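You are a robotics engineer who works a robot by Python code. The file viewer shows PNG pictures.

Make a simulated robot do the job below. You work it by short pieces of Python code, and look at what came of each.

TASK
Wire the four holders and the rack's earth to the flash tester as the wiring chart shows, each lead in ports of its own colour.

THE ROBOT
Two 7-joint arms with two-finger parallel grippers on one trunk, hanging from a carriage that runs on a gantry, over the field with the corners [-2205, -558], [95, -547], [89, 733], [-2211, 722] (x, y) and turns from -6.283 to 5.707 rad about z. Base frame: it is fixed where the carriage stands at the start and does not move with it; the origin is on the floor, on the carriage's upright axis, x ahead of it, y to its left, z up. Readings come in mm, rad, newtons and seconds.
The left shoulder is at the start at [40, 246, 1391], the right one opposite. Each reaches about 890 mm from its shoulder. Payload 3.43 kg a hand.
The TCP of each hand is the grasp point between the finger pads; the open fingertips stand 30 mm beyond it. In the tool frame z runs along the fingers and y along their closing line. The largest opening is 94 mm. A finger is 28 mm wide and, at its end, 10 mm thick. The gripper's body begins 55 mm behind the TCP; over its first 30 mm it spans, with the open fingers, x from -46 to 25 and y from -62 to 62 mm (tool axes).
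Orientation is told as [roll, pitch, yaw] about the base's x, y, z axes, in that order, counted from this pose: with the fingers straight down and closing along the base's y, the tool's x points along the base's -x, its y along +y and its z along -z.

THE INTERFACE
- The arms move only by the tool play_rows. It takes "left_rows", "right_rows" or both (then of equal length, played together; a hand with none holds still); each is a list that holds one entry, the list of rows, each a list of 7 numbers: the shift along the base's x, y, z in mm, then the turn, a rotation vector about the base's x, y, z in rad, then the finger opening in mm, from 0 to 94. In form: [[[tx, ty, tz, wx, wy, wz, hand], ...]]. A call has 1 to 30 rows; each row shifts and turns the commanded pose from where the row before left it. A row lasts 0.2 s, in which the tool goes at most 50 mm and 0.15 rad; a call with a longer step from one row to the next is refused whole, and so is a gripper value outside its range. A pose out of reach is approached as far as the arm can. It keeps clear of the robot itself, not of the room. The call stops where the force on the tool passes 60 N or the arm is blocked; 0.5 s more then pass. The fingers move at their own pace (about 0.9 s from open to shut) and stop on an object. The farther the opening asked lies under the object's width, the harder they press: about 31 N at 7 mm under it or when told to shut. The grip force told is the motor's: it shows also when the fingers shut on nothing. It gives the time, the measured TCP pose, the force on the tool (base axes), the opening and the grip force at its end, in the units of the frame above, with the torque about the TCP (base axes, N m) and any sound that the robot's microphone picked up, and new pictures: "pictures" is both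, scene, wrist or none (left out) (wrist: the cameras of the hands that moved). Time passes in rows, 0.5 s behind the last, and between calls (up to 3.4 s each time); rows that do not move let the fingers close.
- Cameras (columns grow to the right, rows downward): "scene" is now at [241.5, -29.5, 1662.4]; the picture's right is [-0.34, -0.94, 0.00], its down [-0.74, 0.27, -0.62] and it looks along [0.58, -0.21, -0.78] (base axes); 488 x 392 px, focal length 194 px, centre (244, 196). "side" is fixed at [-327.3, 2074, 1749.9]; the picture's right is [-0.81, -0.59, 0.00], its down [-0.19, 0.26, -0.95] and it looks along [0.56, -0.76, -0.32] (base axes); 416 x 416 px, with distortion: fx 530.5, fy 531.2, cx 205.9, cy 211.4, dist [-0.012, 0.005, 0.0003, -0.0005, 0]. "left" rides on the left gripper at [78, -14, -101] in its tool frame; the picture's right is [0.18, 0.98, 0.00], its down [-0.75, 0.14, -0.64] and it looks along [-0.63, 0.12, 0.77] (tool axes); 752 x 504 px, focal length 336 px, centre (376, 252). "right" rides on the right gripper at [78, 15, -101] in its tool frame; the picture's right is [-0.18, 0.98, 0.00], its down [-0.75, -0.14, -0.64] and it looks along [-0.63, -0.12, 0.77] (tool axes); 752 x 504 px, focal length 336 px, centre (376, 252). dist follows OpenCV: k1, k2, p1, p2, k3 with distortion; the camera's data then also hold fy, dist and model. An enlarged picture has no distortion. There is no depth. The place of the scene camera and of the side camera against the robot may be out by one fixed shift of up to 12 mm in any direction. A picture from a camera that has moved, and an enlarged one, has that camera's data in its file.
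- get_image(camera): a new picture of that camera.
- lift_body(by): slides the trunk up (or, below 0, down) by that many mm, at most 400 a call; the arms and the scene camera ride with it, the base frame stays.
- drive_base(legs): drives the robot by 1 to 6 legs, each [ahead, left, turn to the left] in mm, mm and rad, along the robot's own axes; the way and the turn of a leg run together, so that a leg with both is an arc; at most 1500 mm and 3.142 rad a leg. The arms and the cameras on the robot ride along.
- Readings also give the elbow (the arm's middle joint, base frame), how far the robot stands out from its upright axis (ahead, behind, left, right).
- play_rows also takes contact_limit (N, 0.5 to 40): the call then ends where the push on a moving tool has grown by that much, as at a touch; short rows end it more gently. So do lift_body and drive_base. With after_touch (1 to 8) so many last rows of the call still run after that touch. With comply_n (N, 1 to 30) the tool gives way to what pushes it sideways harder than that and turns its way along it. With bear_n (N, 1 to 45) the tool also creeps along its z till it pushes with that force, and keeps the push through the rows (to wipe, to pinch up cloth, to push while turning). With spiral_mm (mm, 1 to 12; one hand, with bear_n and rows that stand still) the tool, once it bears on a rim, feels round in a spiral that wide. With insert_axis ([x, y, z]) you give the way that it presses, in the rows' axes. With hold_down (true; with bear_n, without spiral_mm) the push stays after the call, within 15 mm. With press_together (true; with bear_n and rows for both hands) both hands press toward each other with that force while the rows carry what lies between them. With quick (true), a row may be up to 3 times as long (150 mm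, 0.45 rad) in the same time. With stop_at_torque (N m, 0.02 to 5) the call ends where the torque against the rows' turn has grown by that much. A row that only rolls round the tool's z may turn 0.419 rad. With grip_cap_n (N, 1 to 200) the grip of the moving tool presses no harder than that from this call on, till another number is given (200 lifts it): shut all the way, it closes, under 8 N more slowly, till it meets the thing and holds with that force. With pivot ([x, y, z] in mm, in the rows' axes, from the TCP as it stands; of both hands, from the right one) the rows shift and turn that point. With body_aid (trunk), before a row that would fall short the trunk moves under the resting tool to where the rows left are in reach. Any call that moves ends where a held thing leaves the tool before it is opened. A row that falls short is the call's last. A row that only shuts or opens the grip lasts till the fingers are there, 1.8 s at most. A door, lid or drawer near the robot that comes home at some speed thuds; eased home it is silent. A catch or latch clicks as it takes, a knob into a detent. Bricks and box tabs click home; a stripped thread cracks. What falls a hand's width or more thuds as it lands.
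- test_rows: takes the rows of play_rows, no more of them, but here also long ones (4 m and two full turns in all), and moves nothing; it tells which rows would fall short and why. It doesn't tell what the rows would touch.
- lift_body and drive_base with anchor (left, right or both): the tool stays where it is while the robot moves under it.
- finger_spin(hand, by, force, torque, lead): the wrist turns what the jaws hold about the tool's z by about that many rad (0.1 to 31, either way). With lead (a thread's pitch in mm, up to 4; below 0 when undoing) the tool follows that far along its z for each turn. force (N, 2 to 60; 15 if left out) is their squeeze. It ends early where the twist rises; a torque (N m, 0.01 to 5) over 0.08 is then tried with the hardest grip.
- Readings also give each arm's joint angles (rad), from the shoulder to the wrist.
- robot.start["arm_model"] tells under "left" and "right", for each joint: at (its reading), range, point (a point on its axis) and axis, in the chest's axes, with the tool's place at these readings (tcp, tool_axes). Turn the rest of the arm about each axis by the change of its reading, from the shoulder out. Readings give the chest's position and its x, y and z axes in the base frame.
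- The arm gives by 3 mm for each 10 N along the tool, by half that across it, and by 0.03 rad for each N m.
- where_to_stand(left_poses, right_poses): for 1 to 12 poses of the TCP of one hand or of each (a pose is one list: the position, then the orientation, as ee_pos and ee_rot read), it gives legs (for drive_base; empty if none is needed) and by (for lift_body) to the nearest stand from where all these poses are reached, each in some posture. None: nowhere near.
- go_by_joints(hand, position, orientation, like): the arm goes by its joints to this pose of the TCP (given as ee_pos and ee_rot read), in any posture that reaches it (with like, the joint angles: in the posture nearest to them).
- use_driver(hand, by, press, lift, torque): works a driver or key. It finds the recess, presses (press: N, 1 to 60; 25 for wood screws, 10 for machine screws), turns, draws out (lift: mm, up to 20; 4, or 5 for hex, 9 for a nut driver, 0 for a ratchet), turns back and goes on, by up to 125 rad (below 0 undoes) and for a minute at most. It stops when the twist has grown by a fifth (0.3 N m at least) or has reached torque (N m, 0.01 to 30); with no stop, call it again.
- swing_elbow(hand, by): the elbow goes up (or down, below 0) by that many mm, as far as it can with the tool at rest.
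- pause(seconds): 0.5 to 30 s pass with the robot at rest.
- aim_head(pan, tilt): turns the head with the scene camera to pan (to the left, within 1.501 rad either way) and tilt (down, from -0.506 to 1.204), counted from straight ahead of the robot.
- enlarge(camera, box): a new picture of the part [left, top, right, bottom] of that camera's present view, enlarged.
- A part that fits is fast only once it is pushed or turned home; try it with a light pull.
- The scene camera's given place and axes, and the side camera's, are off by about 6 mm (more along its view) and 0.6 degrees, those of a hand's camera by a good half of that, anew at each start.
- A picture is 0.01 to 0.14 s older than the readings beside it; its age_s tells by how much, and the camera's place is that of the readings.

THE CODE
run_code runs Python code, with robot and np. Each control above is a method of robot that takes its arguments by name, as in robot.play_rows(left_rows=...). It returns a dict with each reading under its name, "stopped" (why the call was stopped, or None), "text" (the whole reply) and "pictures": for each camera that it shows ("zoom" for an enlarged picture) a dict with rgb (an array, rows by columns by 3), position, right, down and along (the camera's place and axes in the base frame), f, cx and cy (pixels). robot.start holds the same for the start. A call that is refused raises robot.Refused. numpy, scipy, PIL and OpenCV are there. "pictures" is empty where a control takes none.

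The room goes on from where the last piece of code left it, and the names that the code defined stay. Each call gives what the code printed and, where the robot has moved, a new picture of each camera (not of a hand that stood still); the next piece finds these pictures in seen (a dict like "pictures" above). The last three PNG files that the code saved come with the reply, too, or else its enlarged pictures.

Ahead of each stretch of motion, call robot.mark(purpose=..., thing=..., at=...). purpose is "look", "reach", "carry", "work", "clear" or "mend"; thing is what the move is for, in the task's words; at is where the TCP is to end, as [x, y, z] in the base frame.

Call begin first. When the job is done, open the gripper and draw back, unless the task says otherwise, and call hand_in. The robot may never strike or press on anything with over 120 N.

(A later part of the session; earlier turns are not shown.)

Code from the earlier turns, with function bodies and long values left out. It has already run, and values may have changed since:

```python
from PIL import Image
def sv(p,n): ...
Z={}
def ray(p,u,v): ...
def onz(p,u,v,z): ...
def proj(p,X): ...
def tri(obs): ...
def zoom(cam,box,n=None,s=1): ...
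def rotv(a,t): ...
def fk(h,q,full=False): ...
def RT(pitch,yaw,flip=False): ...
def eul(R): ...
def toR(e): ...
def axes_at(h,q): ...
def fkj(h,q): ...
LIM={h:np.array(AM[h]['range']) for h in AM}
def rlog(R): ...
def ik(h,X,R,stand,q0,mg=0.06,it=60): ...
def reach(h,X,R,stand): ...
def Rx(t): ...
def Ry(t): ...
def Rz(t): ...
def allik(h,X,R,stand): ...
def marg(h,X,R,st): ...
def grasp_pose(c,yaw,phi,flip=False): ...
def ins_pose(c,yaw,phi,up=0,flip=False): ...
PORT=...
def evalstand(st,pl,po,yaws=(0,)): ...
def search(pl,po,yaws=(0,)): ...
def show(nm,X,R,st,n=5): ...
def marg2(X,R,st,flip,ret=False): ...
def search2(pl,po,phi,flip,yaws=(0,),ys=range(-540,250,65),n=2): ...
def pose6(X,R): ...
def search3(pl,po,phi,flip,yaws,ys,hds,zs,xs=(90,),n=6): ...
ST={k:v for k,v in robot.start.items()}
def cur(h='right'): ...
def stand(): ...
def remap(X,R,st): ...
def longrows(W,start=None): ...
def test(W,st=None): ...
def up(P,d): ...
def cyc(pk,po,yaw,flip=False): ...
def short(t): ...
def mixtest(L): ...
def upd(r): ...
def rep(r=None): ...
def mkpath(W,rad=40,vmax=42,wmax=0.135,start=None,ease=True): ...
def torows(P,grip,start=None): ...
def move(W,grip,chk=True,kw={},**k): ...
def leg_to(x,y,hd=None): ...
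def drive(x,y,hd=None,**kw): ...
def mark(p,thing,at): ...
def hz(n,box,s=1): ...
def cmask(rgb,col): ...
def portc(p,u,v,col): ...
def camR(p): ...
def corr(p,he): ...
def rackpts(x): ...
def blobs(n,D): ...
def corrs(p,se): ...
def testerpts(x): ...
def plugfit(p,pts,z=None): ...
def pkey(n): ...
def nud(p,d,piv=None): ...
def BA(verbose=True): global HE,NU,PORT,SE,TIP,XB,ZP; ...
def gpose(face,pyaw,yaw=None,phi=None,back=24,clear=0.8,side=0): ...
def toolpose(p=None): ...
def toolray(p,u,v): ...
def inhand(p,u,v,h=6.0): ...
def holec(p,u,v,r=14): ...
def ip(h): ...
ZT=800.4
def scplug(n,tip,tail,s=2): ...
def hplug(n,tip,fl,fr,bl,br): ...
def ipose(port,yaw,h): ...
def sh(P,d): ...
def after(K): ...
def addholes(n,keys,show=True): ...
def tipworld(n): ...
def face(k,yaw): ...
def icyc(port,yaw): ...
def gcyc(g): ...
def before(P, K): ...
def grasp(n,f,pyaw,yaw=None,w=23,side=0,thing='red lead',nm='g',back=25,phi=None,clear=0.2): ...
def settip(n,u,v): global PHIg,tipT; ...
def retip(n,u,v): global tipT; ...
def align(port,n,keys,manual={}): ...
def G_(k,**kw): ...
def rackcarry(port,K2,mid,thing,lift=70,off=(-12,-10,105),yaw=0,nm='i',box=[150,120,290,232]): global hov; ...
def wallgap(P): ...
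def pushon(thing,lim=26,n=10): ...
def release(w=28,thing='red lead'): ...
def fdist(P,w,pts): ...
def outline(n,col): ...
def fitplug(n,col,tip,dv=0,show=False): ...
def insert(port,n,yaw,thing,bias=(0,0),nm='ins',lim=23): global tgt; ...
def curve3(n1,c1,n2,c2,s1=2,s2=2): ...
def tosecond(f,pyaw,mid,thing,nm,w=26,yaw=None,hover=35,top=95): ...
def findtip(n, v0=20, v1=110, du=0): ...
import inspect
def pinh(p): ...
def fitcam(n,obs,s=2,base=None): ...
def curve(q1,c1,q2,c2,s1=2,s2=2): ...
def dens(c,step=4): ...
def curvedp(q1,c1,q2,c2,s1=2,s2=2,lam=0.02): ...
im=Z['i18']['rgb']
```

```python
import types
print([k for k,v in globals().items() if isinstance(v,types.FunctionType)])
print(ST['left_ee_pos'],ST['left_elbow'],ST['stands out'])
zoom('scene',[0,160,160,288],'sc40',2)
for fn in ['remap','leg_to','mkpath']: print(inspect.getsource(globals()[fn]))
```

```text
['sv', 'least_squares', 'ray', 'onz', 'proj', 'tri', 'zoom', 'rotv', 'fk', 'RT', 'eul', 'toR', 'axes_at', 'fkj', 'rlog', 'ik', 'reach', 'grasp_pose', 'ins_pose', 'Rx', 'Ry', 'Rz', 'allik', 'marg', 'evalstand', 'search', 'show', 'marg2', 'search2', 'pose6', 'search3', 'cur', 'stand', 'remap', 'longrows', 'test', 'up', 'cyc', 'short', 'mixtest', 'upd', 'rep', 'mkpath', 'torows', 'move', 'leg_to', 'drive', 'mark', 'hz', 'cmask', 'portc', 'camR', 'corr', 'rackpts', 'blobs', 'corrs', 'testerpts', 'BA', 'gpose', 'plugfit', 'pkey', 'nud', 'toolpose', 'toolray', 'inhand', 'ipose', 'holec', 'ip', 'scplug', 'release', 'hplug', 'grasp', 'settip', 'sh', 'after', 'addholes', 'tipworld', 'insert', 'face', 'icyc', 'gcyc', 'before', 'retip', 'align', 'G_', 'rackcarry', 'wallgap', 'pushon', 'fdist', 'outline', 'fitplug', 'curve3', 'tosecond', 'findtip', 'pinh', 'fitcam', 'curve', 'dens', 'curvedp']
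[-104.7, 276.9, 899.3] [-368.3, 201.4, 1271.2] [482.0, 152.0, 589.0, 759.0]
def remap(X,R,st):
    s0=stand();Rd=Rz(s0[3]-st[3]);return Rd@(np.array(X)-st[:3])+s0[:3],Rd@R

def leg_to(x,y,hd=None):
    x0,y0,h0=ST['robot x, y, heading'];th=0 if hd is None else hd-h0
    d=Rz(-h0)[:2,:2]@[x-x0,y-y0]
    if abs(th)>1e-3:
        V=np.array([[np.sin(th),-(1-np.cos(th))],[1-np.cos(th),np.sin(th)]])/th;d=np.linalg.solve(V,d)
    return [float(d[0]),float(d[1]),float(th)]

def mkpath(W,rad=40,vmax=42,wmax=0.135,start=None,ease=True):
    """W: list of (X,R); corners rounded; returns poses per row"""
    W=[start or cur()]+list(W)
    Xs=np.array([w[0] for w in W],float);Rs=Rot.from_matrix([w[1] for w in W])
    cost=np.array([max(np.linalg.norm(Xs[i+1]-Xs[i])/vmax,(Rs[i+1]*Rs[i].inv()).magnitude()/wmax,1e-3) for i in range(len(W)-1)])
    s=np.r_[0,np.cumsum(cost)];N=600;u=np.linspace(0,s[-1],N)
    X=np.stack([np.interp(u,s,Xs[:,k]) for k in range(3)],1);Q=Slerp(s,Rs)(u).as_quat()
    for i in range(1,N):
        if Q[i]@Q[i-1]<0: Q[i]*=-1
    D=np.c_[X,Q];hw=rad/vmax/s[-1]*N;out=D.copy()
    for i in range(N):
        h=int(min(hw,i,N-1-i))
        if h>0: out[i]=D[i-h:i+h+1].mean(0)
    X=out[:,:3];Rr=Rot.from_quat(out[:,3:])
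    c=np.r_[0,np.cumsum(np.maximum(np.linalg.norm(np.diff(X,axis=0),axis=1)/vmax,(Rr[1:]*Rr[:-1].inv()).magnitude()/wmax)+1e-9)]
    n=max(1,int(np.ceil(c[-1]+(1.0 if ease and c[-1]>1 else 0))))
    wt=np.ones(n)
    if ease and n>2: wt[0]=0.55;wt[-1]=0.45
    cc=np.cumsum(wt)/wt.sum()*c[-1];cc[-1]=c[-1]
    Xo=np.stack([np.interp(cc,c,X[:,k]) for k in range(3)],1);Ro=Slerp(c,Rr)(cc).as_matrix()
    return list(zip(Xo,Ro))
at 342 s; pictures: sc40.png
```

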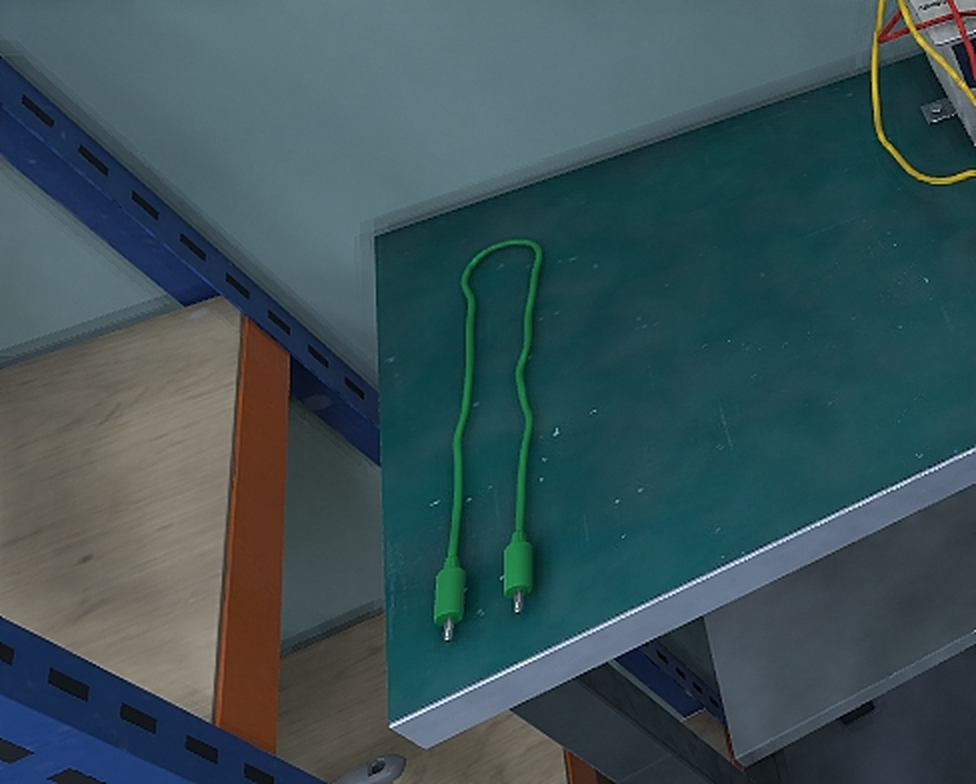

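```python
print(scplug('sc40',(518,612),(520,531)),scplug('sc40',(448,640),(452,556)))
q=corrs(Z['sc40'],SE)
print([onz(q,u/2,v/2,ZT) for u,v in [(390,725),(374,235),(515,242)]])
print(ST['chest axes'],ST['chest position'],LIM)
```

```text
(array([619.4,  62.5, 806.5]), np.float64(-0.08861758841093907)) (array([621.8,  94.5, 806.5]), np.float64(-0.07446308358415683))
[array([577.8, 125. , 800.4]), array([989. , 127.8, 800.4]), array([926.8,  45.9, 800.4])]
[[0.6206, 0.7841, 0.0001], [-0.7841, 0.6206, -0.0007], [-0.0006, 0.0003, 1.0]] [-97.6, -274.9, 1127.9] {'left': array([[-1.2,  3. ],
       [-0.4,  2.6],
       [-2.6,  2.6],
       [ 0. ,  2.5],
       [-1.5,  1.5],
       [-2. ,  2. ],
       [-3. ,  3. ]]), 'right': array([[-1.2,  3. ],
       [-0.4,  2.6],
       [-2.6,  2.6],
       [ 0. ,  2.5],
       [-1.5,  1.5],
       [-2. ,  2. ],
       [-3. ,  3. ]])}
at 342 s; pictures: none, as the robot has not moved
```

```python
def shelfd(p): return np.hypot(max(0,590-p[0]),max(0,175-p[1]))
def armclear(X,R,E,st):
    Wr=X-190*R[:,2];S=np.array(st[:3])+Rz(st[3])@[40,-246.2,0]
    pts=[E+(Wr-E)*t for t in np.linspace(0,1,12)]+[S+(E-S)*t for t in np.linspace(0,1,6)]
    return min(shelfd(p) for p in pts)
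def fam(X,R,st):
    Qs,E,m=allik('right',X,R,st)
    ok=(E[:,2]>1050)&(Qs[:,1]>1.65)&(Qs[:,0]<1.5)&(Qs[:,6]>0)&(m>0.03)
    return Qs[ok],E[ok],m[ok]
fb=np.array([618.5,62.3,806.5]);g1=gpose(fb,-0.095,back=25);print(g1[0])
for hd in (0.9,1.05,1.2,1.35):
  for x in (0,40,80):
    for y in (150,220,290,360):
        st=[x,y,1130,hd];Qs,E,m=fam(*g1,st);Q2,E2,m2=fam(*up(g1,110),st)
        if len(m) and len(m2):
            c=[armclear(*g1,e,st) for e in E];i=m.argmax()
            print(st,'m %.2f %.2f'%(m.max(),m2.max()),'clear %.0f..%.0f best %.0f'%(min(c),max(c),c[i]),np.round(Qs[i],1),np.round(E[i]))
```

```text
[654.1  58.9 832.5]
[0, 150, 1130, 0.9] m 0.17 0.15 clear 129..129 best 129 [-1.   2.3 -0.2  1.3 -0.6  1.4  2.8] [ 545.   17. 1223.]
[0, 220, 1130, 0.9] m 0.22 0.17 clear 106..113 best 113 [-0.9  2.2 -0.4  1.3 -0.6  1.4  2.7] [ 543.   66. 1224.]
[0, 290, 1130, 0.9] m 0.24 0.21 clear 60..71 best 70 [-0.9  2.2 -0.6  1.2 -0.4  1.5  2.7] [ 541.  116. 1221.]
[0, 360, 1130, 0.9] m 0.23 0.28 clear 24..36 best 33 [-0.9  2.1 -0.7  1.1 -0.2  1.5  2.7] [ 540.  163. 1207.]
[40, 150, 1130, 0.9] m 0.30 0.24 clear 129..129 best 129 [-0.9  2.2 -0.1  1.4 -0.8  1.3  2.7] [ 579.  -14. 1234.]
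[40, 220, 1130, 0.9] m 0.37 0.23 clear 121..129 best 129 [-0.8  2.2 -0.4  1.4 -0.8  1.3  2.6] [ 574.   39. 1241.]
[40, 290, 1130, 0.9] m 0.40 0.24 clear 64..102 best 81 [-0.8  2.2 -0.6  1.4 -0.7  1.3  2.5] [ 572.   96. 1239.]
[40, 360, 1130, 0.9] m 0.38 0.29 clear 20..35 best 25 [-0.8  2.1 -0.8  1.3 -0.4  1.4  2.6] [ 571.  158. 1234.]
[80, 150, 1130, 0.9] m 0.31 0.31 clear 129..129 best 129 [-0.7  2.1 -0.1  1.6 -1.   1.1  2.7] [ 611.  -55. 1235.]
[80, 220, 1130, 0.9] m 0.41 0.28 clear 129..129 best 129 [-0.6  2.1 -0.4  1.6 -1.1  1.1  2.5] [ 602.   -9. 1238.]
[80, 290, 1130, 0.9] m 0.48 0.27 clear 64..129 best 109 [-0.5  2.1 -0.6  1.5 -0.9  1.2  2.4] [ 597.   58. 1248.]
[80, 360, 1130, 0.9] m 0.50 0.28 clear 4..76 best 57 [-0.5  2.1 -0.8  1.4 -0.9  1.2  2.2] [ 597.  118. 1239.]
[0, 150, 1130, 1.05] m 0.38 0.28 clear 129..129 best 129 [-0.8  2.1 -0.4  1.3 -0.8  1.4  2.6] [ 558.   29. 1225.]
[0, 220, 1130, 1.05] m 0.44 0.30 clear 92..99 best 98 [-0.7  2.1 -0.6  1.3 -0.8  1.4  2.5] [ 556.   81. 1225.]
[0, 290, 1130, 1.05] m 0.46 0.34 clear 40..50 best 50 [-0.7  2.  -0.8  1.2 -0.6  1.4  2.5] [ 555.  136. 1220.]
[0, 360, 1130, 1.05] m 0.46 0.38 clear 5..18 best 15 [-0.7  2.  -1.   1.1 -0.4  1.5  2.5] [ 554.  185. 1204.]
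[40, 150, 1130, 1.05] m 0.40 0.30 clear 129..129 best 129 [-0.5  2.  -0.5  1.5 -0.9  1.2  2.6] [ 589.   -7. 1237.]
[40, 220, 1130, 1.05] m 0.50 0.29 clear 95..129 best 124 [-0.5  2.1 -0.7  1.5 -0.9  1.2  2.5] [ 584.   51. 1244.]
[40, 290, 1130, 1.05] m 0.55 0.32 clear 35..88 best 69 [-0.4  2.  -0.9  1.4 -0.9  1.3  2.3] [ 583.  106. 1234.]
[40, 360, 1130, 1.05] m 0.59 0.38 clear 0..22 best 9 [-0.5  2.  -1.   1.3 -0.8  1.3  2.2] [ 584.  168. 1220.]
[80, 150, 1130, 1.05] m 0.37 0.31 clear 129..129 best 129 [-0.2  2.  -0.6  1.6 -1.1  1.   2.6] [ 617.  -53. 1232.]
[80, 220, 1130, 1.05] m 0.50 0.28 clear 98..129 best 129 [-0.2  2.  -0.9  1.6 -1.   1.1  2.5] [ 608.   13. 1252.]
[80, 290, 1130, 1.05] m 0.51 0.28 clear 31..115 best 80 [-0.2  2.1 -1.1  1.6 -0.8  1.2  2.4] [ 606.   84. 1257.]
[80, 360, 1130, 1.05] m 0.56 0.33 clear 0..58 best 33 [-0.2  2.  -1.2  1.5 -0.9  1.2  2.2] [ 607.  142. 1242.]
[0, 150, 1130, 1.2] m 0.50 0.35 clear 118..129 best 129 [-0.4  2.  -0.8  1.3 -0.9  1.3  2.5] [ 566.   46. 1228.]
[0, 220, 1130, 1.2] m 0.59 0.38 clear 68..83 best 78 [-0.4  2.  -1.   1.3 -0.8  1.4  2.4] [ 564.  101. 1225.]
[0, 290, 1130, 1.2] m 0.59 0.42 clear 20..29 best 29 [-0.4  1.9 -1.2  1.2 -0.9  1.4  2.2] [ 566.  157. 1205.]
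[0, 360, 1130, 1.2] m 0.52 0.41 clear 0..1 best 0 [-0.3  1.9 -1.5  1.1 -0.4  1.5  2.4] [ 562.  207. 1196.]
[40, 150, 1130, 1.2] m 0.46 0.33 clear 129..129 best 129 [-0.1  2.  -1.   1.5 -1.   1.2  2.5] [ 593.    7. 1238.]
[40, 220, 1130, 1.2] m 0.56 0.33 clear 63..126 best 105 [-0.1  2.  -1.2  1.5 -0.9  1.2  2.4] [ 589.   70. 1244.]
[40, 290, 1130, 1.2] m 0.58 0.38 clear 6..69 best 41 [-0.1  2.  -1.4  1.4 -0.8  1.3  2.3] [ 590.  134. 1237.]
[40, 360, 1130, 1.2] m 0.64 0.45 clear 0..0 best 0 [-0.1  1.9 -1.6  1.3 -0.7  1.3  2.2] [ 592.  193. 1217.]
[80, 150, 1130, 1.2] m 0.40 0.30 clear 129..129 best 129 [ 0.2  2.  -1.1  1.7 -1.   1.   2.6] [ 618.  -23. 1250.]
[80, 220, 1130, 1.2] m 0.50 0.27 clear 60..129 best 109 [ 0.1  2.1 -1.3  1.7 -0.8  1.1  2.5] [ 613.   48. 1264.]
[80, 290, 1130, 1.2] m 0.52 0.29 clear 0..93 best 56 [ 0.2  2.  -1.5  1.6 -0.9  1.1  2.3] [ 611.  106. 1255.]
[80, 360, 1130, 1.2] m 0.57 0.37 clear 0..41 best 4 [ 0.2  2.  -1.7  1.4 -0.8  1.2  2.2] [ 615.  171. 1240.]
[0, 150, 1130, 1.35] m 0.55 0.39 clear 91..116 best 108 [ 0.   1.9 -1.3  1.3 -0.9  1.3  2.4] [ 568.   69. 1227.]
[0, 220, 1130, 1.35] m 0.63 0.42 clear 42..56 best 53 [ 0.1  1.9 -1.5  1.3 -0.8  1.4  2.3] [ 568.  127. 1220.]
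[0, 290, 1130, 1.35] m 0.58 0.44 clear 0..6 best 5 [ 0.1  1.9 -1.8  1.2 -0.5  1.4  2.4] [ 566.  184. 1211.]
[0, 360, 1130, 1.35] m 0.32 0.39 clear 0..0 best 0 [ 0.4  1.8 -2.2  1.  -0.5  1.5  2.3] [ 565.  230. 1180.]
[40, 150, 1130, 1.35] m 0.50 0.32 clear 95..129 best 129 [ 0.2  2.  -1.5  1.5 -0.9  1.2  2.5] [ 593.   40. 1249.]
[40, 220, 1130, 1.35] m 0.54 0.34 clear 31..101 best 78 [ 0.3  2.  -1.7  1.5 -0.9  1.2  2.3] [ 592.   97. 1241.]
[40, 290, 1130, 1.35] m 0.58 0.39 clear 0..37 best 14 [ 0.3  2.  -1.9  1.3 -0.8  1.3  2.2] [ 594.  161. 1229.]
[40, 360, 1130, 1.35] m 0.39 0.49 clear 0..0 best 0 [ 0.4  1.9 -2.2  1.2 -0.5  1.4  2.3] [ 596.  223. 1212.]
[80, 150, 1130, 1.35] m 0.47 0.26 clear 94..129 best 129 [ 0.5  2.1 -1.6  1.7 -1.   1.   2.5] [ 616.    0. 1252.]
[80, 220, 1130, 1.35] m 0.46 0.24 clear 26..127 best 81 [ 0.4  2.1 -1.7  1.6 -0.9  1.1  2.4] [ 614.   75. 1262.]
[80, 290, 1130, 1.35] m 0.49 0.29 clear 0..63 best 7 [ 0.2  2.1 -1.9  1.6 -0.4  1.2  2.5] [ 623.  168. 1263.]
[80, 360, 1130, 1.35] m 0.40 0.39 clear 0..6 best 0 [ 0.4  2.  -2.2  1.4 -0.5  1.3  2.3] [ 624.  214. 1237.]
at 342 s; pictures: none, as the robot has not moved
```

```python
K=[45,150,1130,0.92]
X,R=cur();pre=before(up(g1,120),K)
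W=[(X-42*R[:,2]+[0,0,42],R),pre]
t=mixtest([(p,stand()) for p in W]+[(p,K) for p in [up(g1,35),g1,up(g1,80)]]);print(pre[0],t)
if t=='ok':
    release(24,'yellow lead D-3');X,R=cur()
    W=[(X-42*R[:,2]+[0,0,42],R),before(up(g1,120),K)]
    mark('reach','green earth lead',g1[0])
    move(W,24,rad=30)
    r=drive(K[0],K[1],K[3])
    if not r['stopped']:
        move([up(g1,60),up(g1,35)],24,rad=15,vmax=35)
        hz('h4',[270,100,490,270]);zoom('scene',[230,100,350,196],'sc41',2)
```

```text
[ 510.  -375.7  950.4] ok
t 346.4 pos [ 510.5 -373.4  950.9] rot [0.008, 0.766, -0.101] F [-0.7, -0.1, -0.2] w 23.8 0.1 stop None
   q [-0.574, 2.325, -0.307, 1.487, -1.236, 1.412, 2.374] elb [410.7, -437.0, 1300.2] base [-99.9, -270.3, 0.904] [-98.1, -273.1, 1127.3]
    {"right joints allow a turn about the tool's z of": [0.698, -6.283]}
t 349.4 pos [657.   55.  952.2] rot [0.007, 0.767, -0.088] F [-0.5, -0.2, 1.0] w 23.8 0.1 stop None
   q [-0.571, 2.325, -0.307, 1.489, -1.236, 1.41, 2.375] elb [557.2, -11.3, 1301.6] base [46.2, 146.4, 0.915] [46.3, 145.8, 1127.6]
t 350.6 pos [654.   56.8 866.7] rot [0.005, 0.766, -0.088] F [0.3, -0.4, -0.1] w 23.8 0.0 stop None
   q [-0.728, 2.145, -0.12, 1.456, -1.154, 1.225, 2.51] elb [579.9, -33.1, 1240.0] base [46.3, 146.7, 0.915] [46.3, 145.5, 1127.6]
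    {"right joints allow a turn about the tool's z of": [0.698, -6.283]}
at 351 s; pictures: scene, right, left, side, h4.png, sc41.png
```

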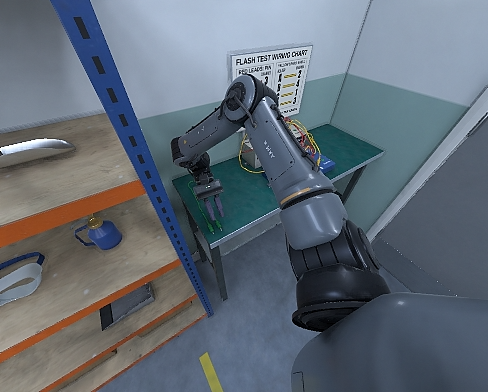

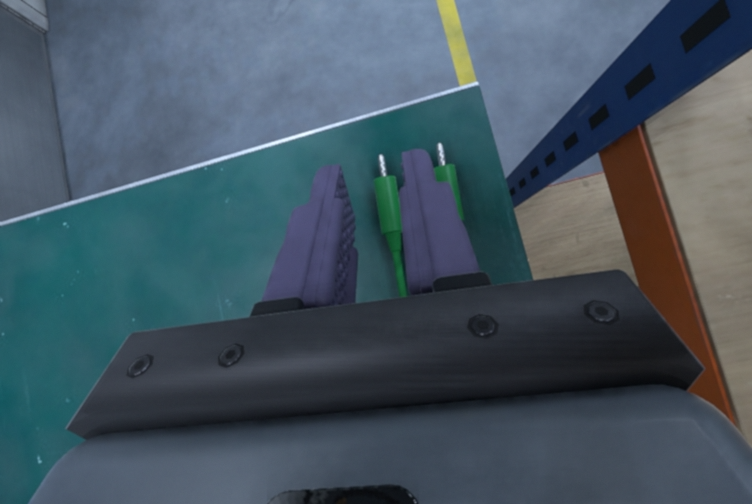

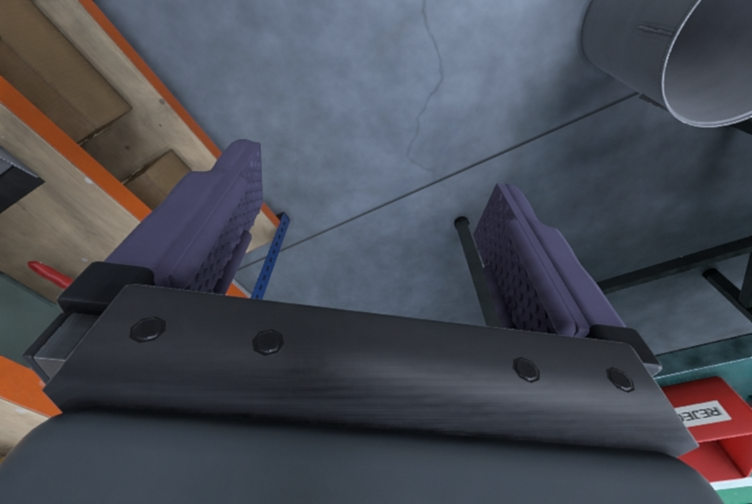

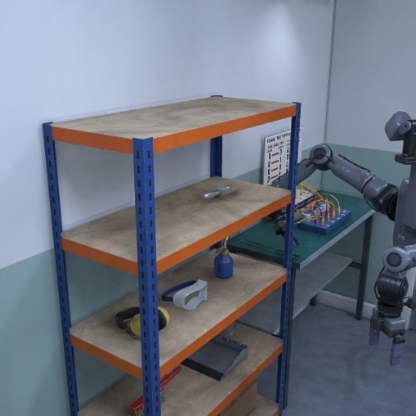

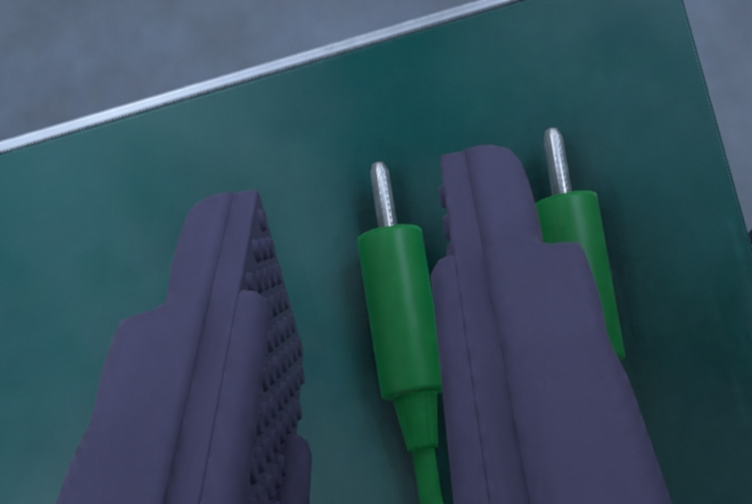

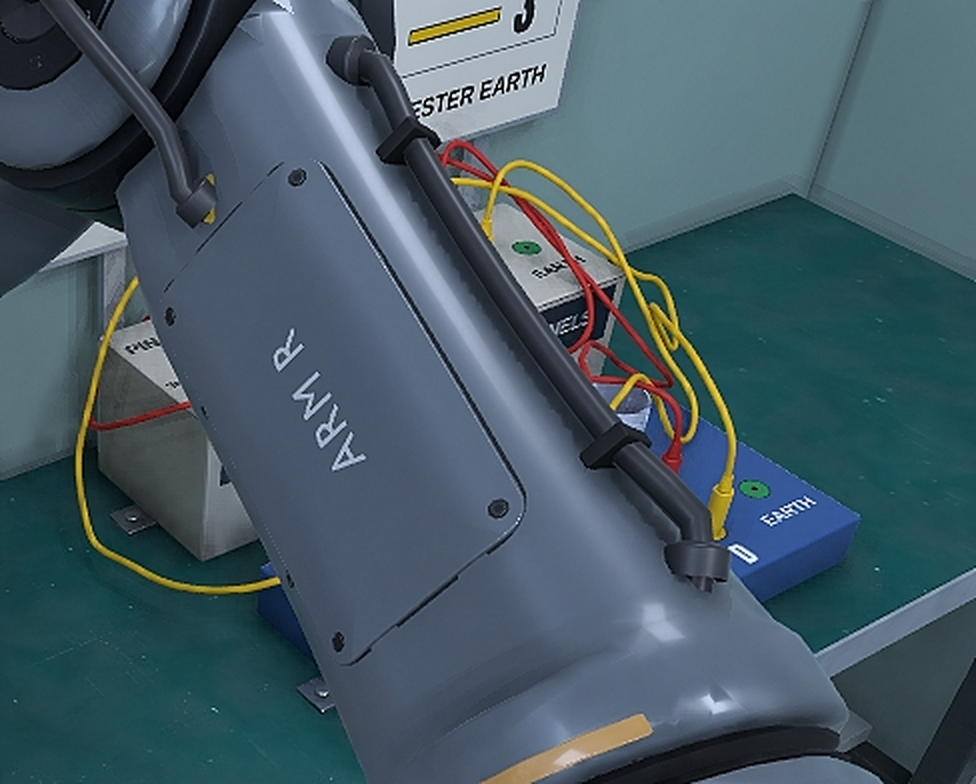

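```python
f,pyaw=hplug('h4',(378,161),(357,237),(421,227),(383,398),(449,388))
grasp('h4',f,pyaw,w=21.5,nm='g',clear=0.3,thing='green earth lead')
print(findtip('g'))
```

```text
pin 13.6 body 30.3 dia 11.9 yaw -0.075 [619.   62.6 806.5]
t 352.7 pos [653.2  60.8 830.3] rot [-0.006, 0.771, -0.076] F [0.0, 0.9, 1.1] w 21.8 0.0 stop None
   q [-0.867, 2.131, -0.04, 1.415, -1.086, 1.199, 2.541] elb [587.4, -23.1, 1221.8] base [46.3, 146.7, 0.915] [46.2, 145.7, 1127.6]
    {"right joints allow a turn about the tool's z of": [0.698, -6.283]}
corner [642.4  61.4 799. ]
t 353.5 pos [653.2  60.8 830.3] rot [-0.006, 0.771, -0.076] F [0.9, -0.3, 0.5] w 10.4 30.9 stop None
   q [-0.867, 2.131, -0.04, 1.415, -1.086, 1.199, 2.541] elb [587.9, -21.8, 1218.1] base [46.3, 146.7, 0.915] [46.2, 145.6, 1127.6]
    {'left_mean force': [-0.29, 0.02, 0.0], 'right_mean force': [0.03, 0.04, 0.17], "right joints allow a turn about the tool's z of": [0.698, -6.283]}
corner [643.1  61.2 799.8]
(np.float64(357.87610619469024), np.int64(61))
at 354 s; pictures: scene, right, side, g.png
```

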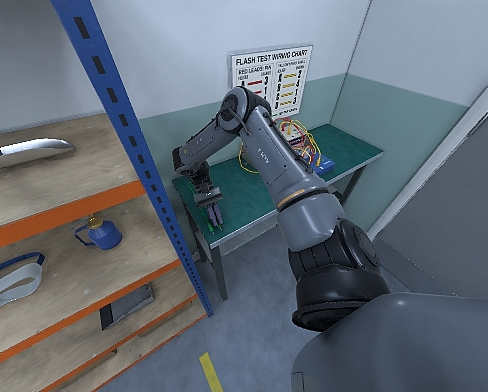

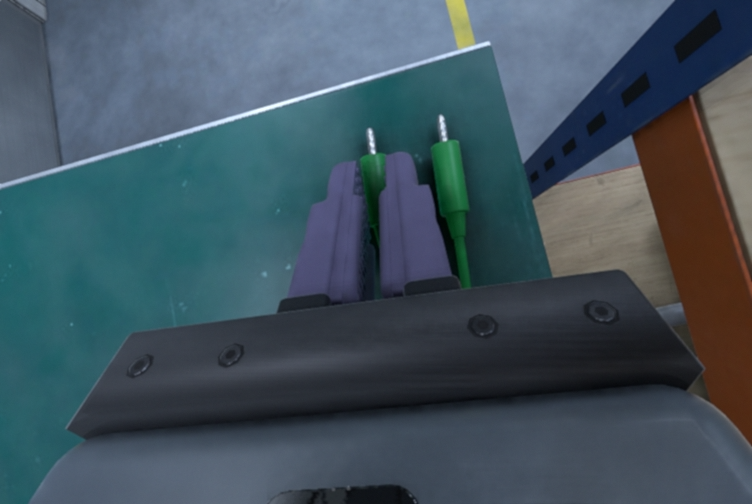

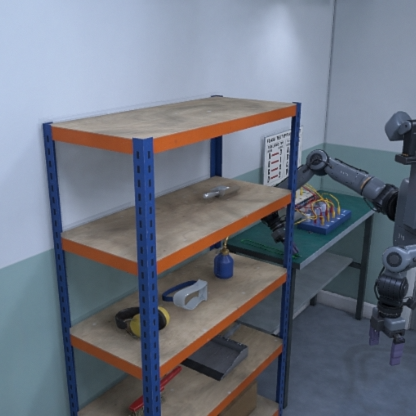

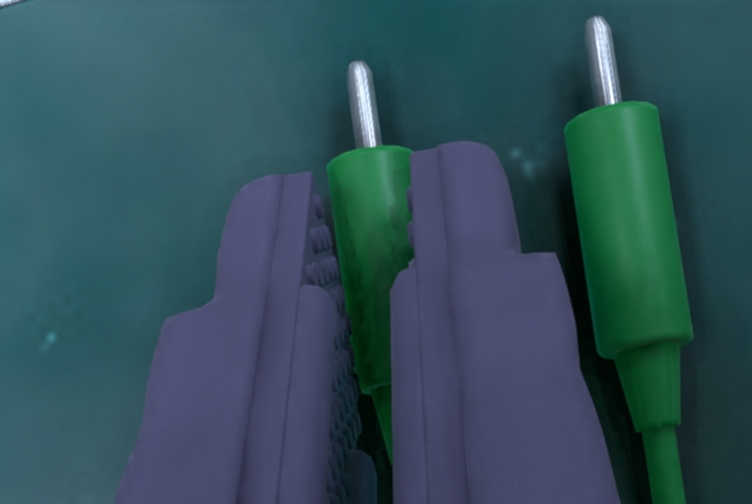

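```python
settip('g',*findtip('g'))
X,R=cur();hov=ipose(PORT['gE'],0,14);K2=[-95,-320,1130,0.915]
pre=before(sh(hov,(-22,0,125)),K2);W=[(X+[20,-5,65],R),(np.array([725,-15,975.]),RT(0.05,-0.03)),pre]
t=mixtest([(p,stand()) for p in W]+[(p,K2) for p in [hov,up(hov,-38),sh(hov,[-32,0,20])]]);print(pre[0],t)
if t=='ok':
    mark('carry','green earth lead',up(hov,-28)[0])
    move(W,0,rad=35)
    zoom('scene',[150,140,300,260],'sc42',2)
```

```text
tipT [17.9  0.2 52.6] h 6.0 phi 0.771
[ 777.8  -94.4 1021.1] ok
t 356.8 pos [ 779.1  -95.  1022.9] rot [0.006, -0.803, -0.006] F [-0.5, -0.1, -0.1] w 10.4 31.1 stop None
   q [0.873, 2.391, -1.112, 2.096, -0.719, -0.213, 2.426] elb [366.6, -255.8, 1282.3] base [46.3, 146.7, 0.915] [46.2, 145.6, 1127.2]
    {"right joints allow a turn about the tool's z of": [0.698, -5.585]}
at 357 s; pictures: scene, right, side, sc42.png
```

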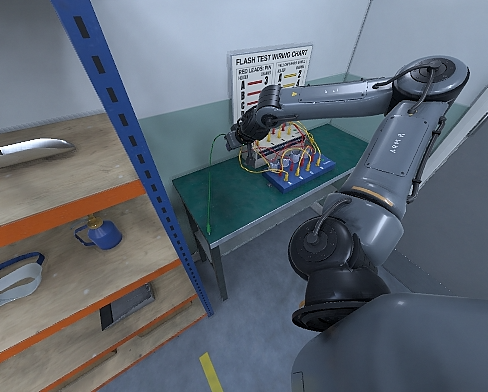

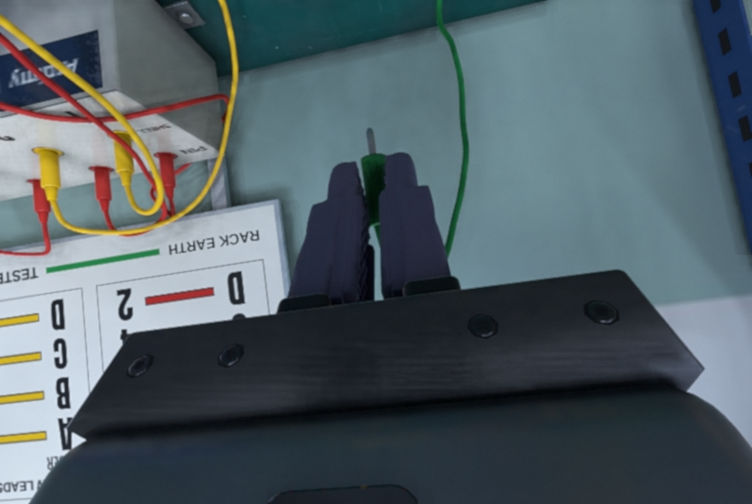

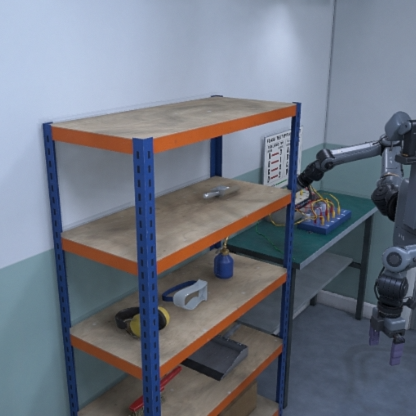

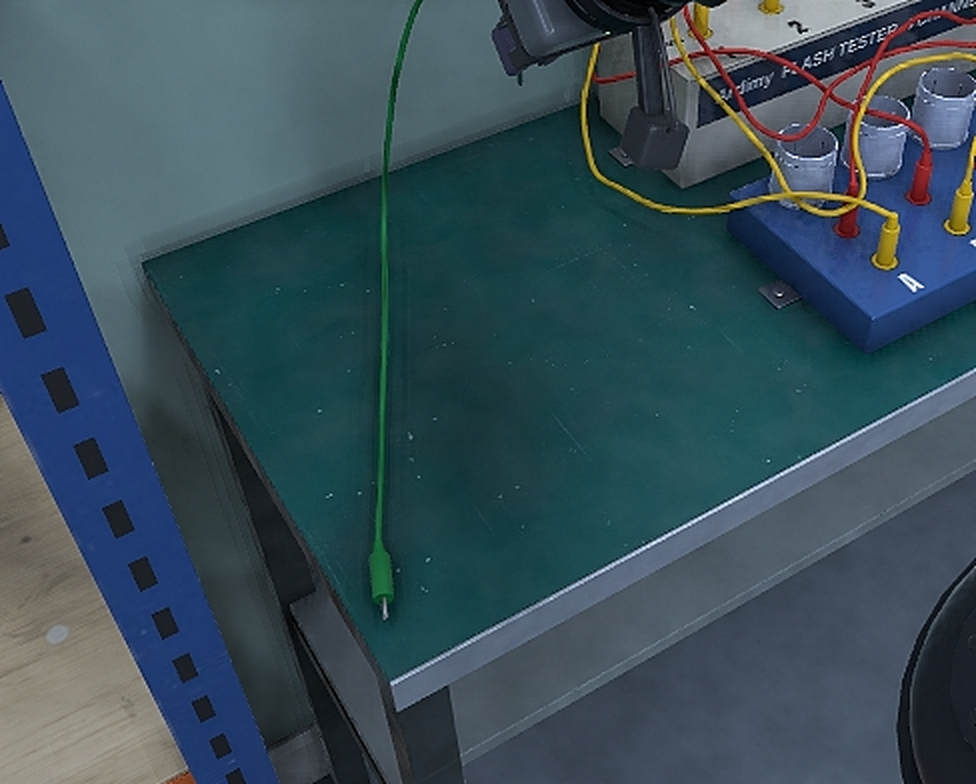

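```python
r=drive(K2[0],K2[1],K2[3])
if not r['stopped']:
    move([up(hov,25),hov],0,rad=15,vmax=30)
    hz('i19',[300,30,450,180]);hz('i19w',[200,0,600,268]);zoom('scene',[60,110,270,278],'i19s',2)
```

```text
t 360.6 pos [ 638.7 -561.9 1022.7] rot [0.007, -0.802, -0.004] F [0.3, -0.6, 0.4] w 10.4 31.3 stop None
   q [0.873, 2.393, -1.112, 2.098, -0.719, -0.211, 2.426] elb [223.9, -723.5, 1282.0] base [-95.8, -323.8, 0.919] [-93.8, -321.4, 1127.1]
t 362.4 pos [ 656.9 -558.4  898.6] rot [-0.001, -0.797, 0.003] F [-0.1, 0.3, 0.3] w 10.3 31.2 stop None
   q [0.878, 2.185, -1.422, 2.011, -0.452, -0.415, 2.313] elb [282.3, -720.0, 1239.8] base [-95.9, -324.1, 0.919] [-93.8, -321.2, 1127.1]
    {"right joints allow a turn about the tool's z of": [0.873, -5.934]}
at 363 s; pictures: scene, right, left, side, i19.png, i19w.png, i19s.png
```

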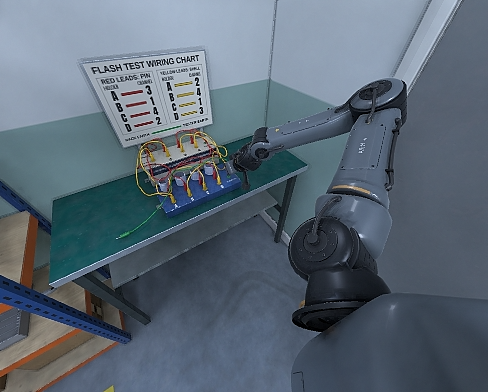

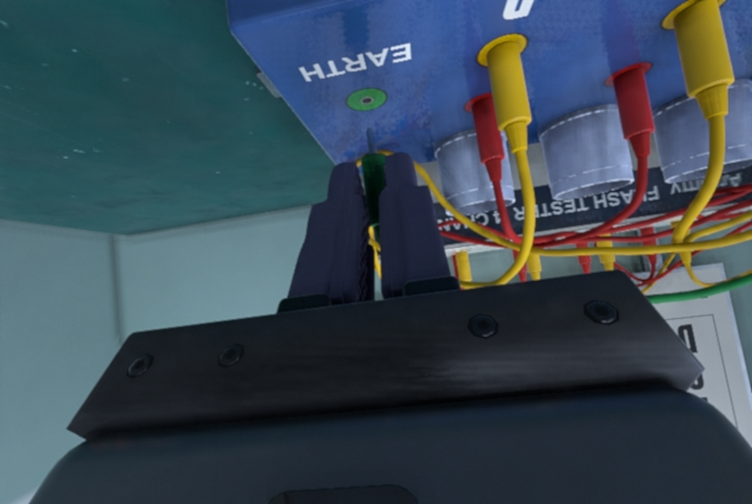

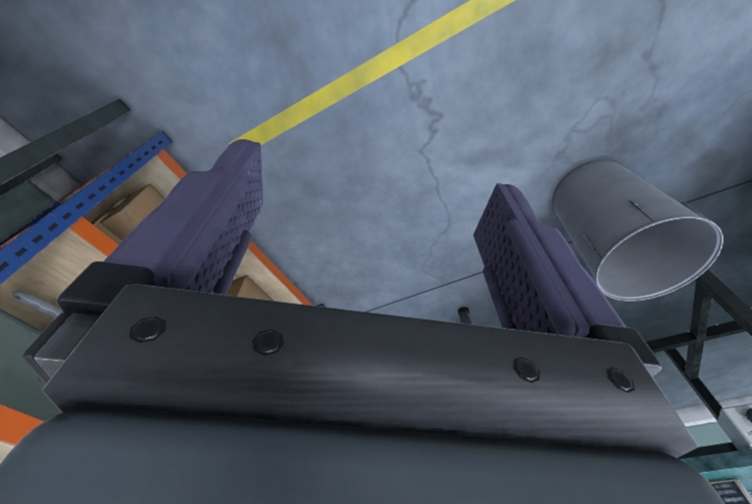

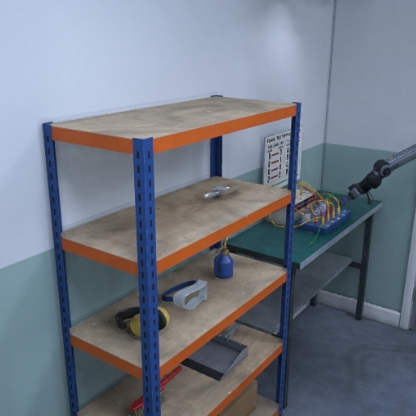

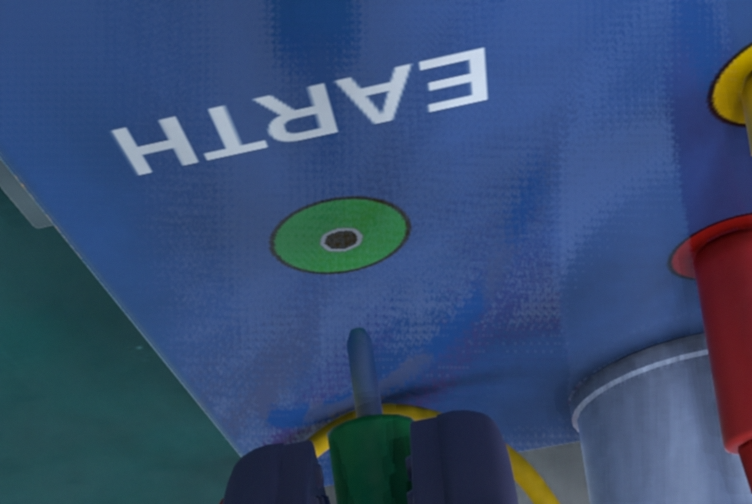

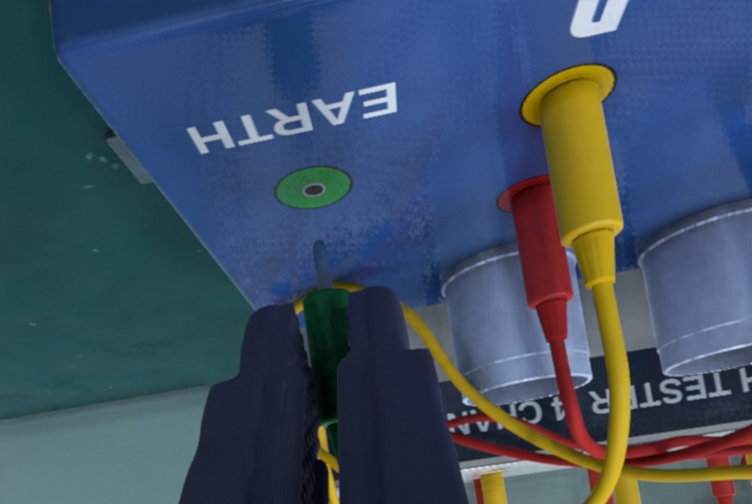

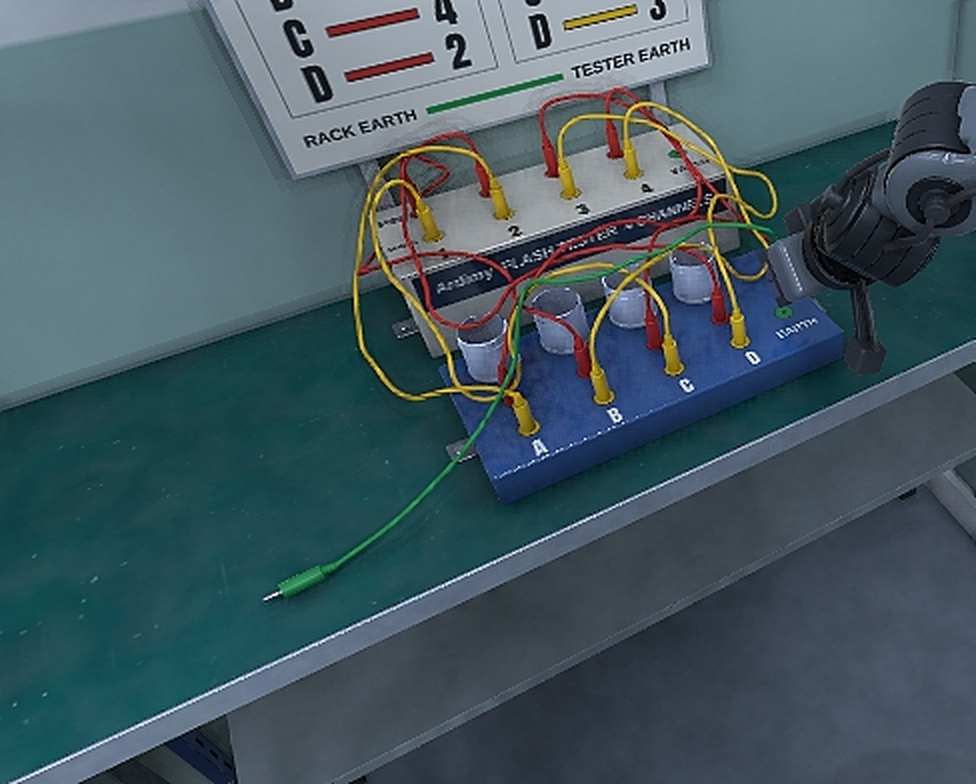

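```python
retip('i19',358.5,327)
d=align('gE','i19w',['gE'])
if np.linalg.norm(d[:2])<4 and abs(d[2]+14)<2.5:
    r=insert('gE','i19w',0,'green earth lead',lim=25,bias=(-0.5,0))
    zoom('scene',[100,190,190,262],'sc43',2)
```

```text
tip shift [0.26, 0.14, 0.25]
i19w gE [313.9 188.9] off mm [1.1 0.8]
nu [-0.4 -0.7 -0.5 -0.3  1.  -0.6] res [-0. -0.] d [  1.1   0.3 -13.2]
t 367.6 pos [ 660.2 -559.1  870.3] rot [-0.002, -0.817, 0.0] F [-0.3, -0.8, 1.7] w 10.3 30.6 stop stopped in row 19 (right hand): the force on the tool changed by as much as was asked; the commanded pose now lies on the row's line, as far along as the tool got
   q [0.871, 2.14, -1.508, 1.993, -0.344, -0.469, 2.281] elb [292.7, -717.0, 1228.2] base [-95.8, -324.1, 0.919] [-93.3, -321.4, 1126.8]
tip-port [  3.7  -1.1 -14.6] heard snap
at 368 s; pictures: scene, right, side, ins.png, sc43.png
```

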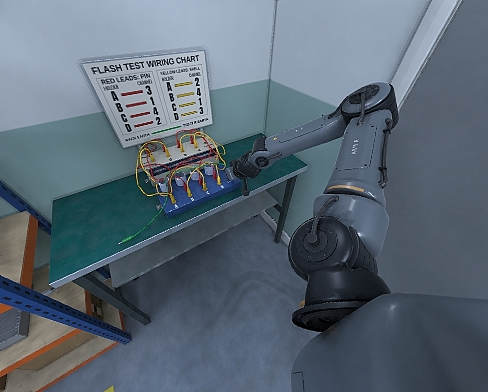

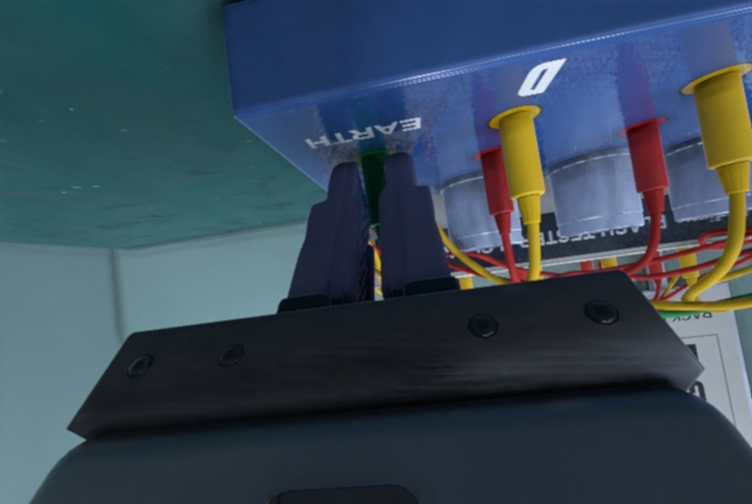

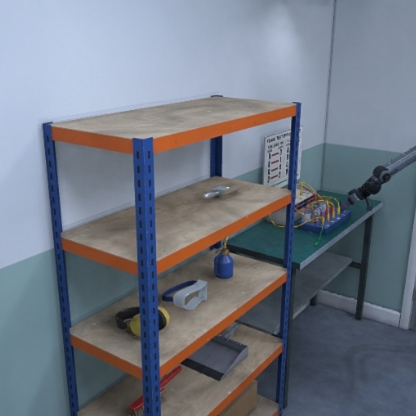

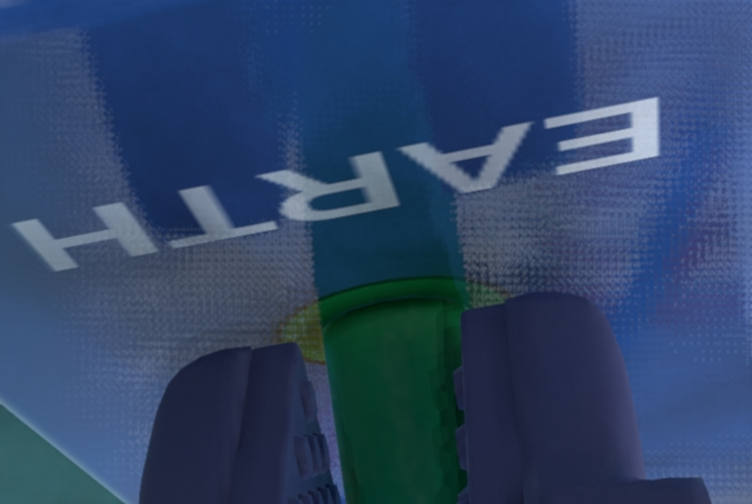

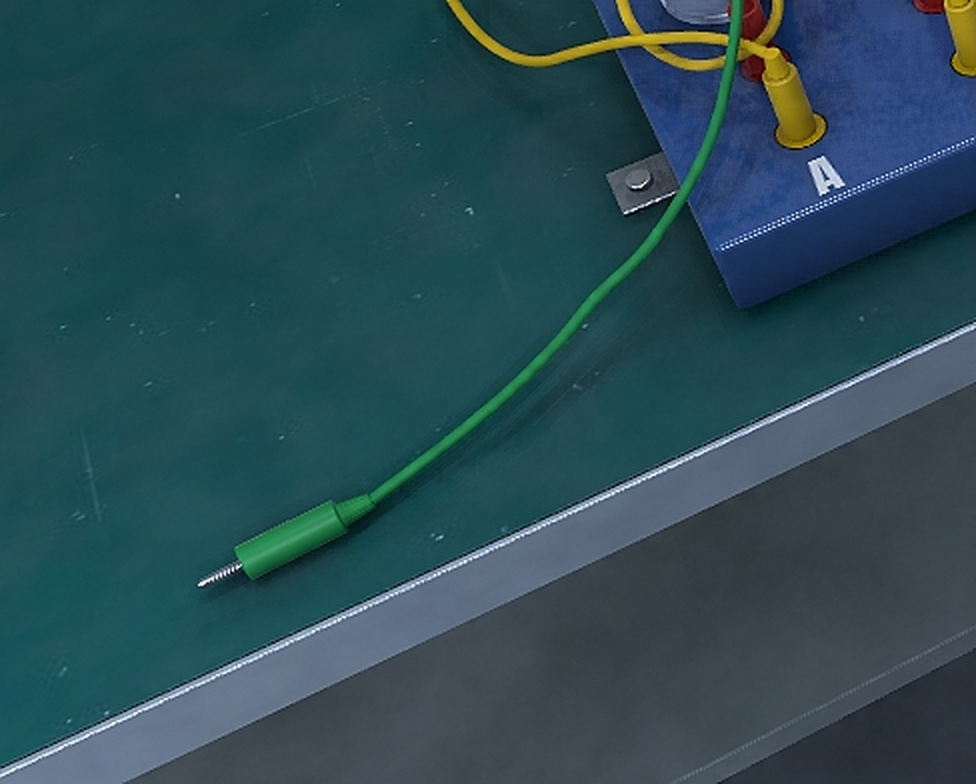

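```python
print(scplug('i19s',(263,600),(339,566)))
f,pyaw=scplug('sc43',(198,585),(373,499));print(f,pyaw)
for yaw in (pyaw,pyaw+0.2,pyaw+0.35):
  g2=gpose(f,pyaw,yaw,back=25);print('yaw',round(yaw,2),g2[0],g2[0]-190*g2[1][:,2])
  res=[]
  for hd in (0.75,0.92,1.1,1.3):
    for x in (-100,-40,20,70):
      for y in (-100,0,80,150,220,300):
        st=[x,y,1128,hd];Qs,E,m=fam(*g2,st)
        if not len(m): continue
        Q2,E2,m2=fam(*up(g2,110),st)
        if len(m2):
            c=[armclear(*g2,e,st) for e in E];i=m.argmax()
            res.append((min(m.max(),m2.max()),st,min(c),np.round(Qs[i],1),np.round(E[i])))
  res=[r for r in res if r[2]>110]
  res.sort(key=lambda r:-r[0])
  for r in res[:8]: print('  %.2f'%r[0],r[1],'clear %.0f'%r[2],r[3],r[4])
```

```text
(array([634. , -85.6, 806.5]), np.float64(-1.5470467319851717))
[610.4 -87.5 806.5] -1.5036136795626196
yaw -1.5 [ 612.8 -123.2  832.5] [ 621.6 -254.9  969.2]
  0.22 [20, 300, 1128, 1.1] clear 235 [ 1.3  2.2 -2.3  0.8 -1.2  1.5  2.7] [ 443.  -60. 1150.]
  0.20 [-40, 300, 1128, 0.92] clear 273 [ 1.2  1.8 -2.3  0.6 -1.2  1.6  2.8] [ 421.  -57. 1122.]
  0.20 [-40, 220, 1128, 1.3] clear 267 [ 1.4  2.3 -2.4  0.8 -1.2  1.5  2.8] [ 420.  -73. 1140.]
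  0.14 [70, 300, 1128, 1.1] clear 241 [ 1.3  2.4 -2.2  1.1 -1.3  1.3  2.7] [ 437.  -88. 1166.]
  0.11 [-100, 220, 1128, 1.1] clear 310 [ 1.4  1.8 -2.5  0.5 -1.2  1.6  2.9] [ 401.  -71. 1113.]
  0.11 [20, 300, 1128, 0.92] clear 298 [ 1.3  2.1 -2.   1.  -1.3  1.2  2.8] [ 407. -113. 1151.]
  0.10 [-40, 300, 1128, 0.75] clear 328 [ 0.4  1.7 -1.2  0.7 -1.2  1.4  2.9] [ 396.  -95. 1131.]
  0.10 [70, 300, 1128, 0.92] clear 283 [ 1.3  2.3 -2.   1.2 -1.2  1.1  2.9] [ 398. -138. 1164.]
yaw -1.3 [ 614.9 -122.8  832.5] [ 649.7 -250.1  969.2]
  0.30 [20, 300, 1128, 0.92] clear 247 [ 1.   1.9 -2.   0.9 -1.1  1.5  2.7] [ 451.  -82. 1164.]
  0.27 [70, 300, 1128, 0.92] clear 258 [ 1.1  2.1 -2.   1.2 -1.2  1.3  2.7] [ 450. -113. 1181.]
  0.25 [70, 300, 1128, 1.1] clear 202 [ 1.2  2.2 -2.3  1.1 -1.   1.4  2.7] [ 476.  -66. 1185.]
  0.23 [-40, 220, 1128, 1.1] clear 279 [ 1.2  2.  -2.2  0.8 -1.2  1.5  2.7] [ 435.  -99. 1150.]
  0.20 [20, 300, 1128, 0.75] clear 299 [ 0.6  1.8 -1.5  0.9 -1.3  1.4  2.7] [ 434. -113. 1158.]
  0.20 [70, 300, 1128, 0.75] clear 298 [ 1.   2.  -1.8  1.2 -1.2  1.2  2.8] [ 425. -150. 1175.]
  0.20 [20, 220, 1128, 1.1] clear 304 [ 1.3  2.2 -2.   1.2 -1.2  1.2  2.8] [ 424. -149. 1173.]
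  0.17 [20, 220, 1128, 1.3] clear 243 [ 1.3  2.3 -2.3  1.  -1.2  1.4  2.7] [ 458.  -86. 1172.]
yaw -1.15 [ 616.4 -122.3  832.5] [ 669.9 -243.   969.2]
  0.36 [70, 300, 1128, 0.92] clear 234 [ 0.9  2.  -2.   1.1 -1.1  1.4  2.6] [ 482.  -92. 1189.]
  0.30 [20, 300, 1128, 0.75] clear 250 [-0.1  1.8 -1.   0.9 -1.1  1.5  2.6] [ 461.  -87. 1163.]
  0.30 [70, 300, 1128, 0.75] clear 280 [ 0.6  1.9 -1.6  1.2 -1.1  1.3  2.7] [ 459. -127. 1189.]
  0.30 [20, 300, 1128, 0.92] clear 211 [ 0.7  1.8 -2.   0.9 -1.1  1.6  2.6] [ 477.  -59. 1163.]
  0.30 [20, 220, 1128, 1.1] clear 283 [ 1.1  2.1 -2.1  1.2 -1.1  1.3  2.7] [ 457. -125. 1186.]
  0.30 [-40, 150, 1128, 1.3] clear 286 [ 1.2  2.2 -2.2  1.  -1.2  1.4  2.7] [ 448. -115. 1168.]
  0.29 [-40, 220, 1128, 1.1] clear 251 [ 1.   1.9 -2.2  0.8 -1.1  1.6  2.6] [ 459.  -73. 1149.]
  0.27 [-40, 220, 1128, 0.92] clear 289 [ 0.5  1.8 -1.5  0.9 -1.2  1.5  2.7] [ 441. -113. 1156.]
at 368 s; pictures: none, as the robot has not moved
```

```python
zoom('scene',[180,120,240,168],'sc44',2)
zoom('side',[290,172,345,227],'sd7',2)
im=Image.fromarray(Z['sc41']['rgb']).crop((210,60,360,210)).resize((900,900),Image.LANCZOS);im.save('c41.png')
```

```text
at 371 s; pictures: sc44.png, sd7.png, c41.png
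```

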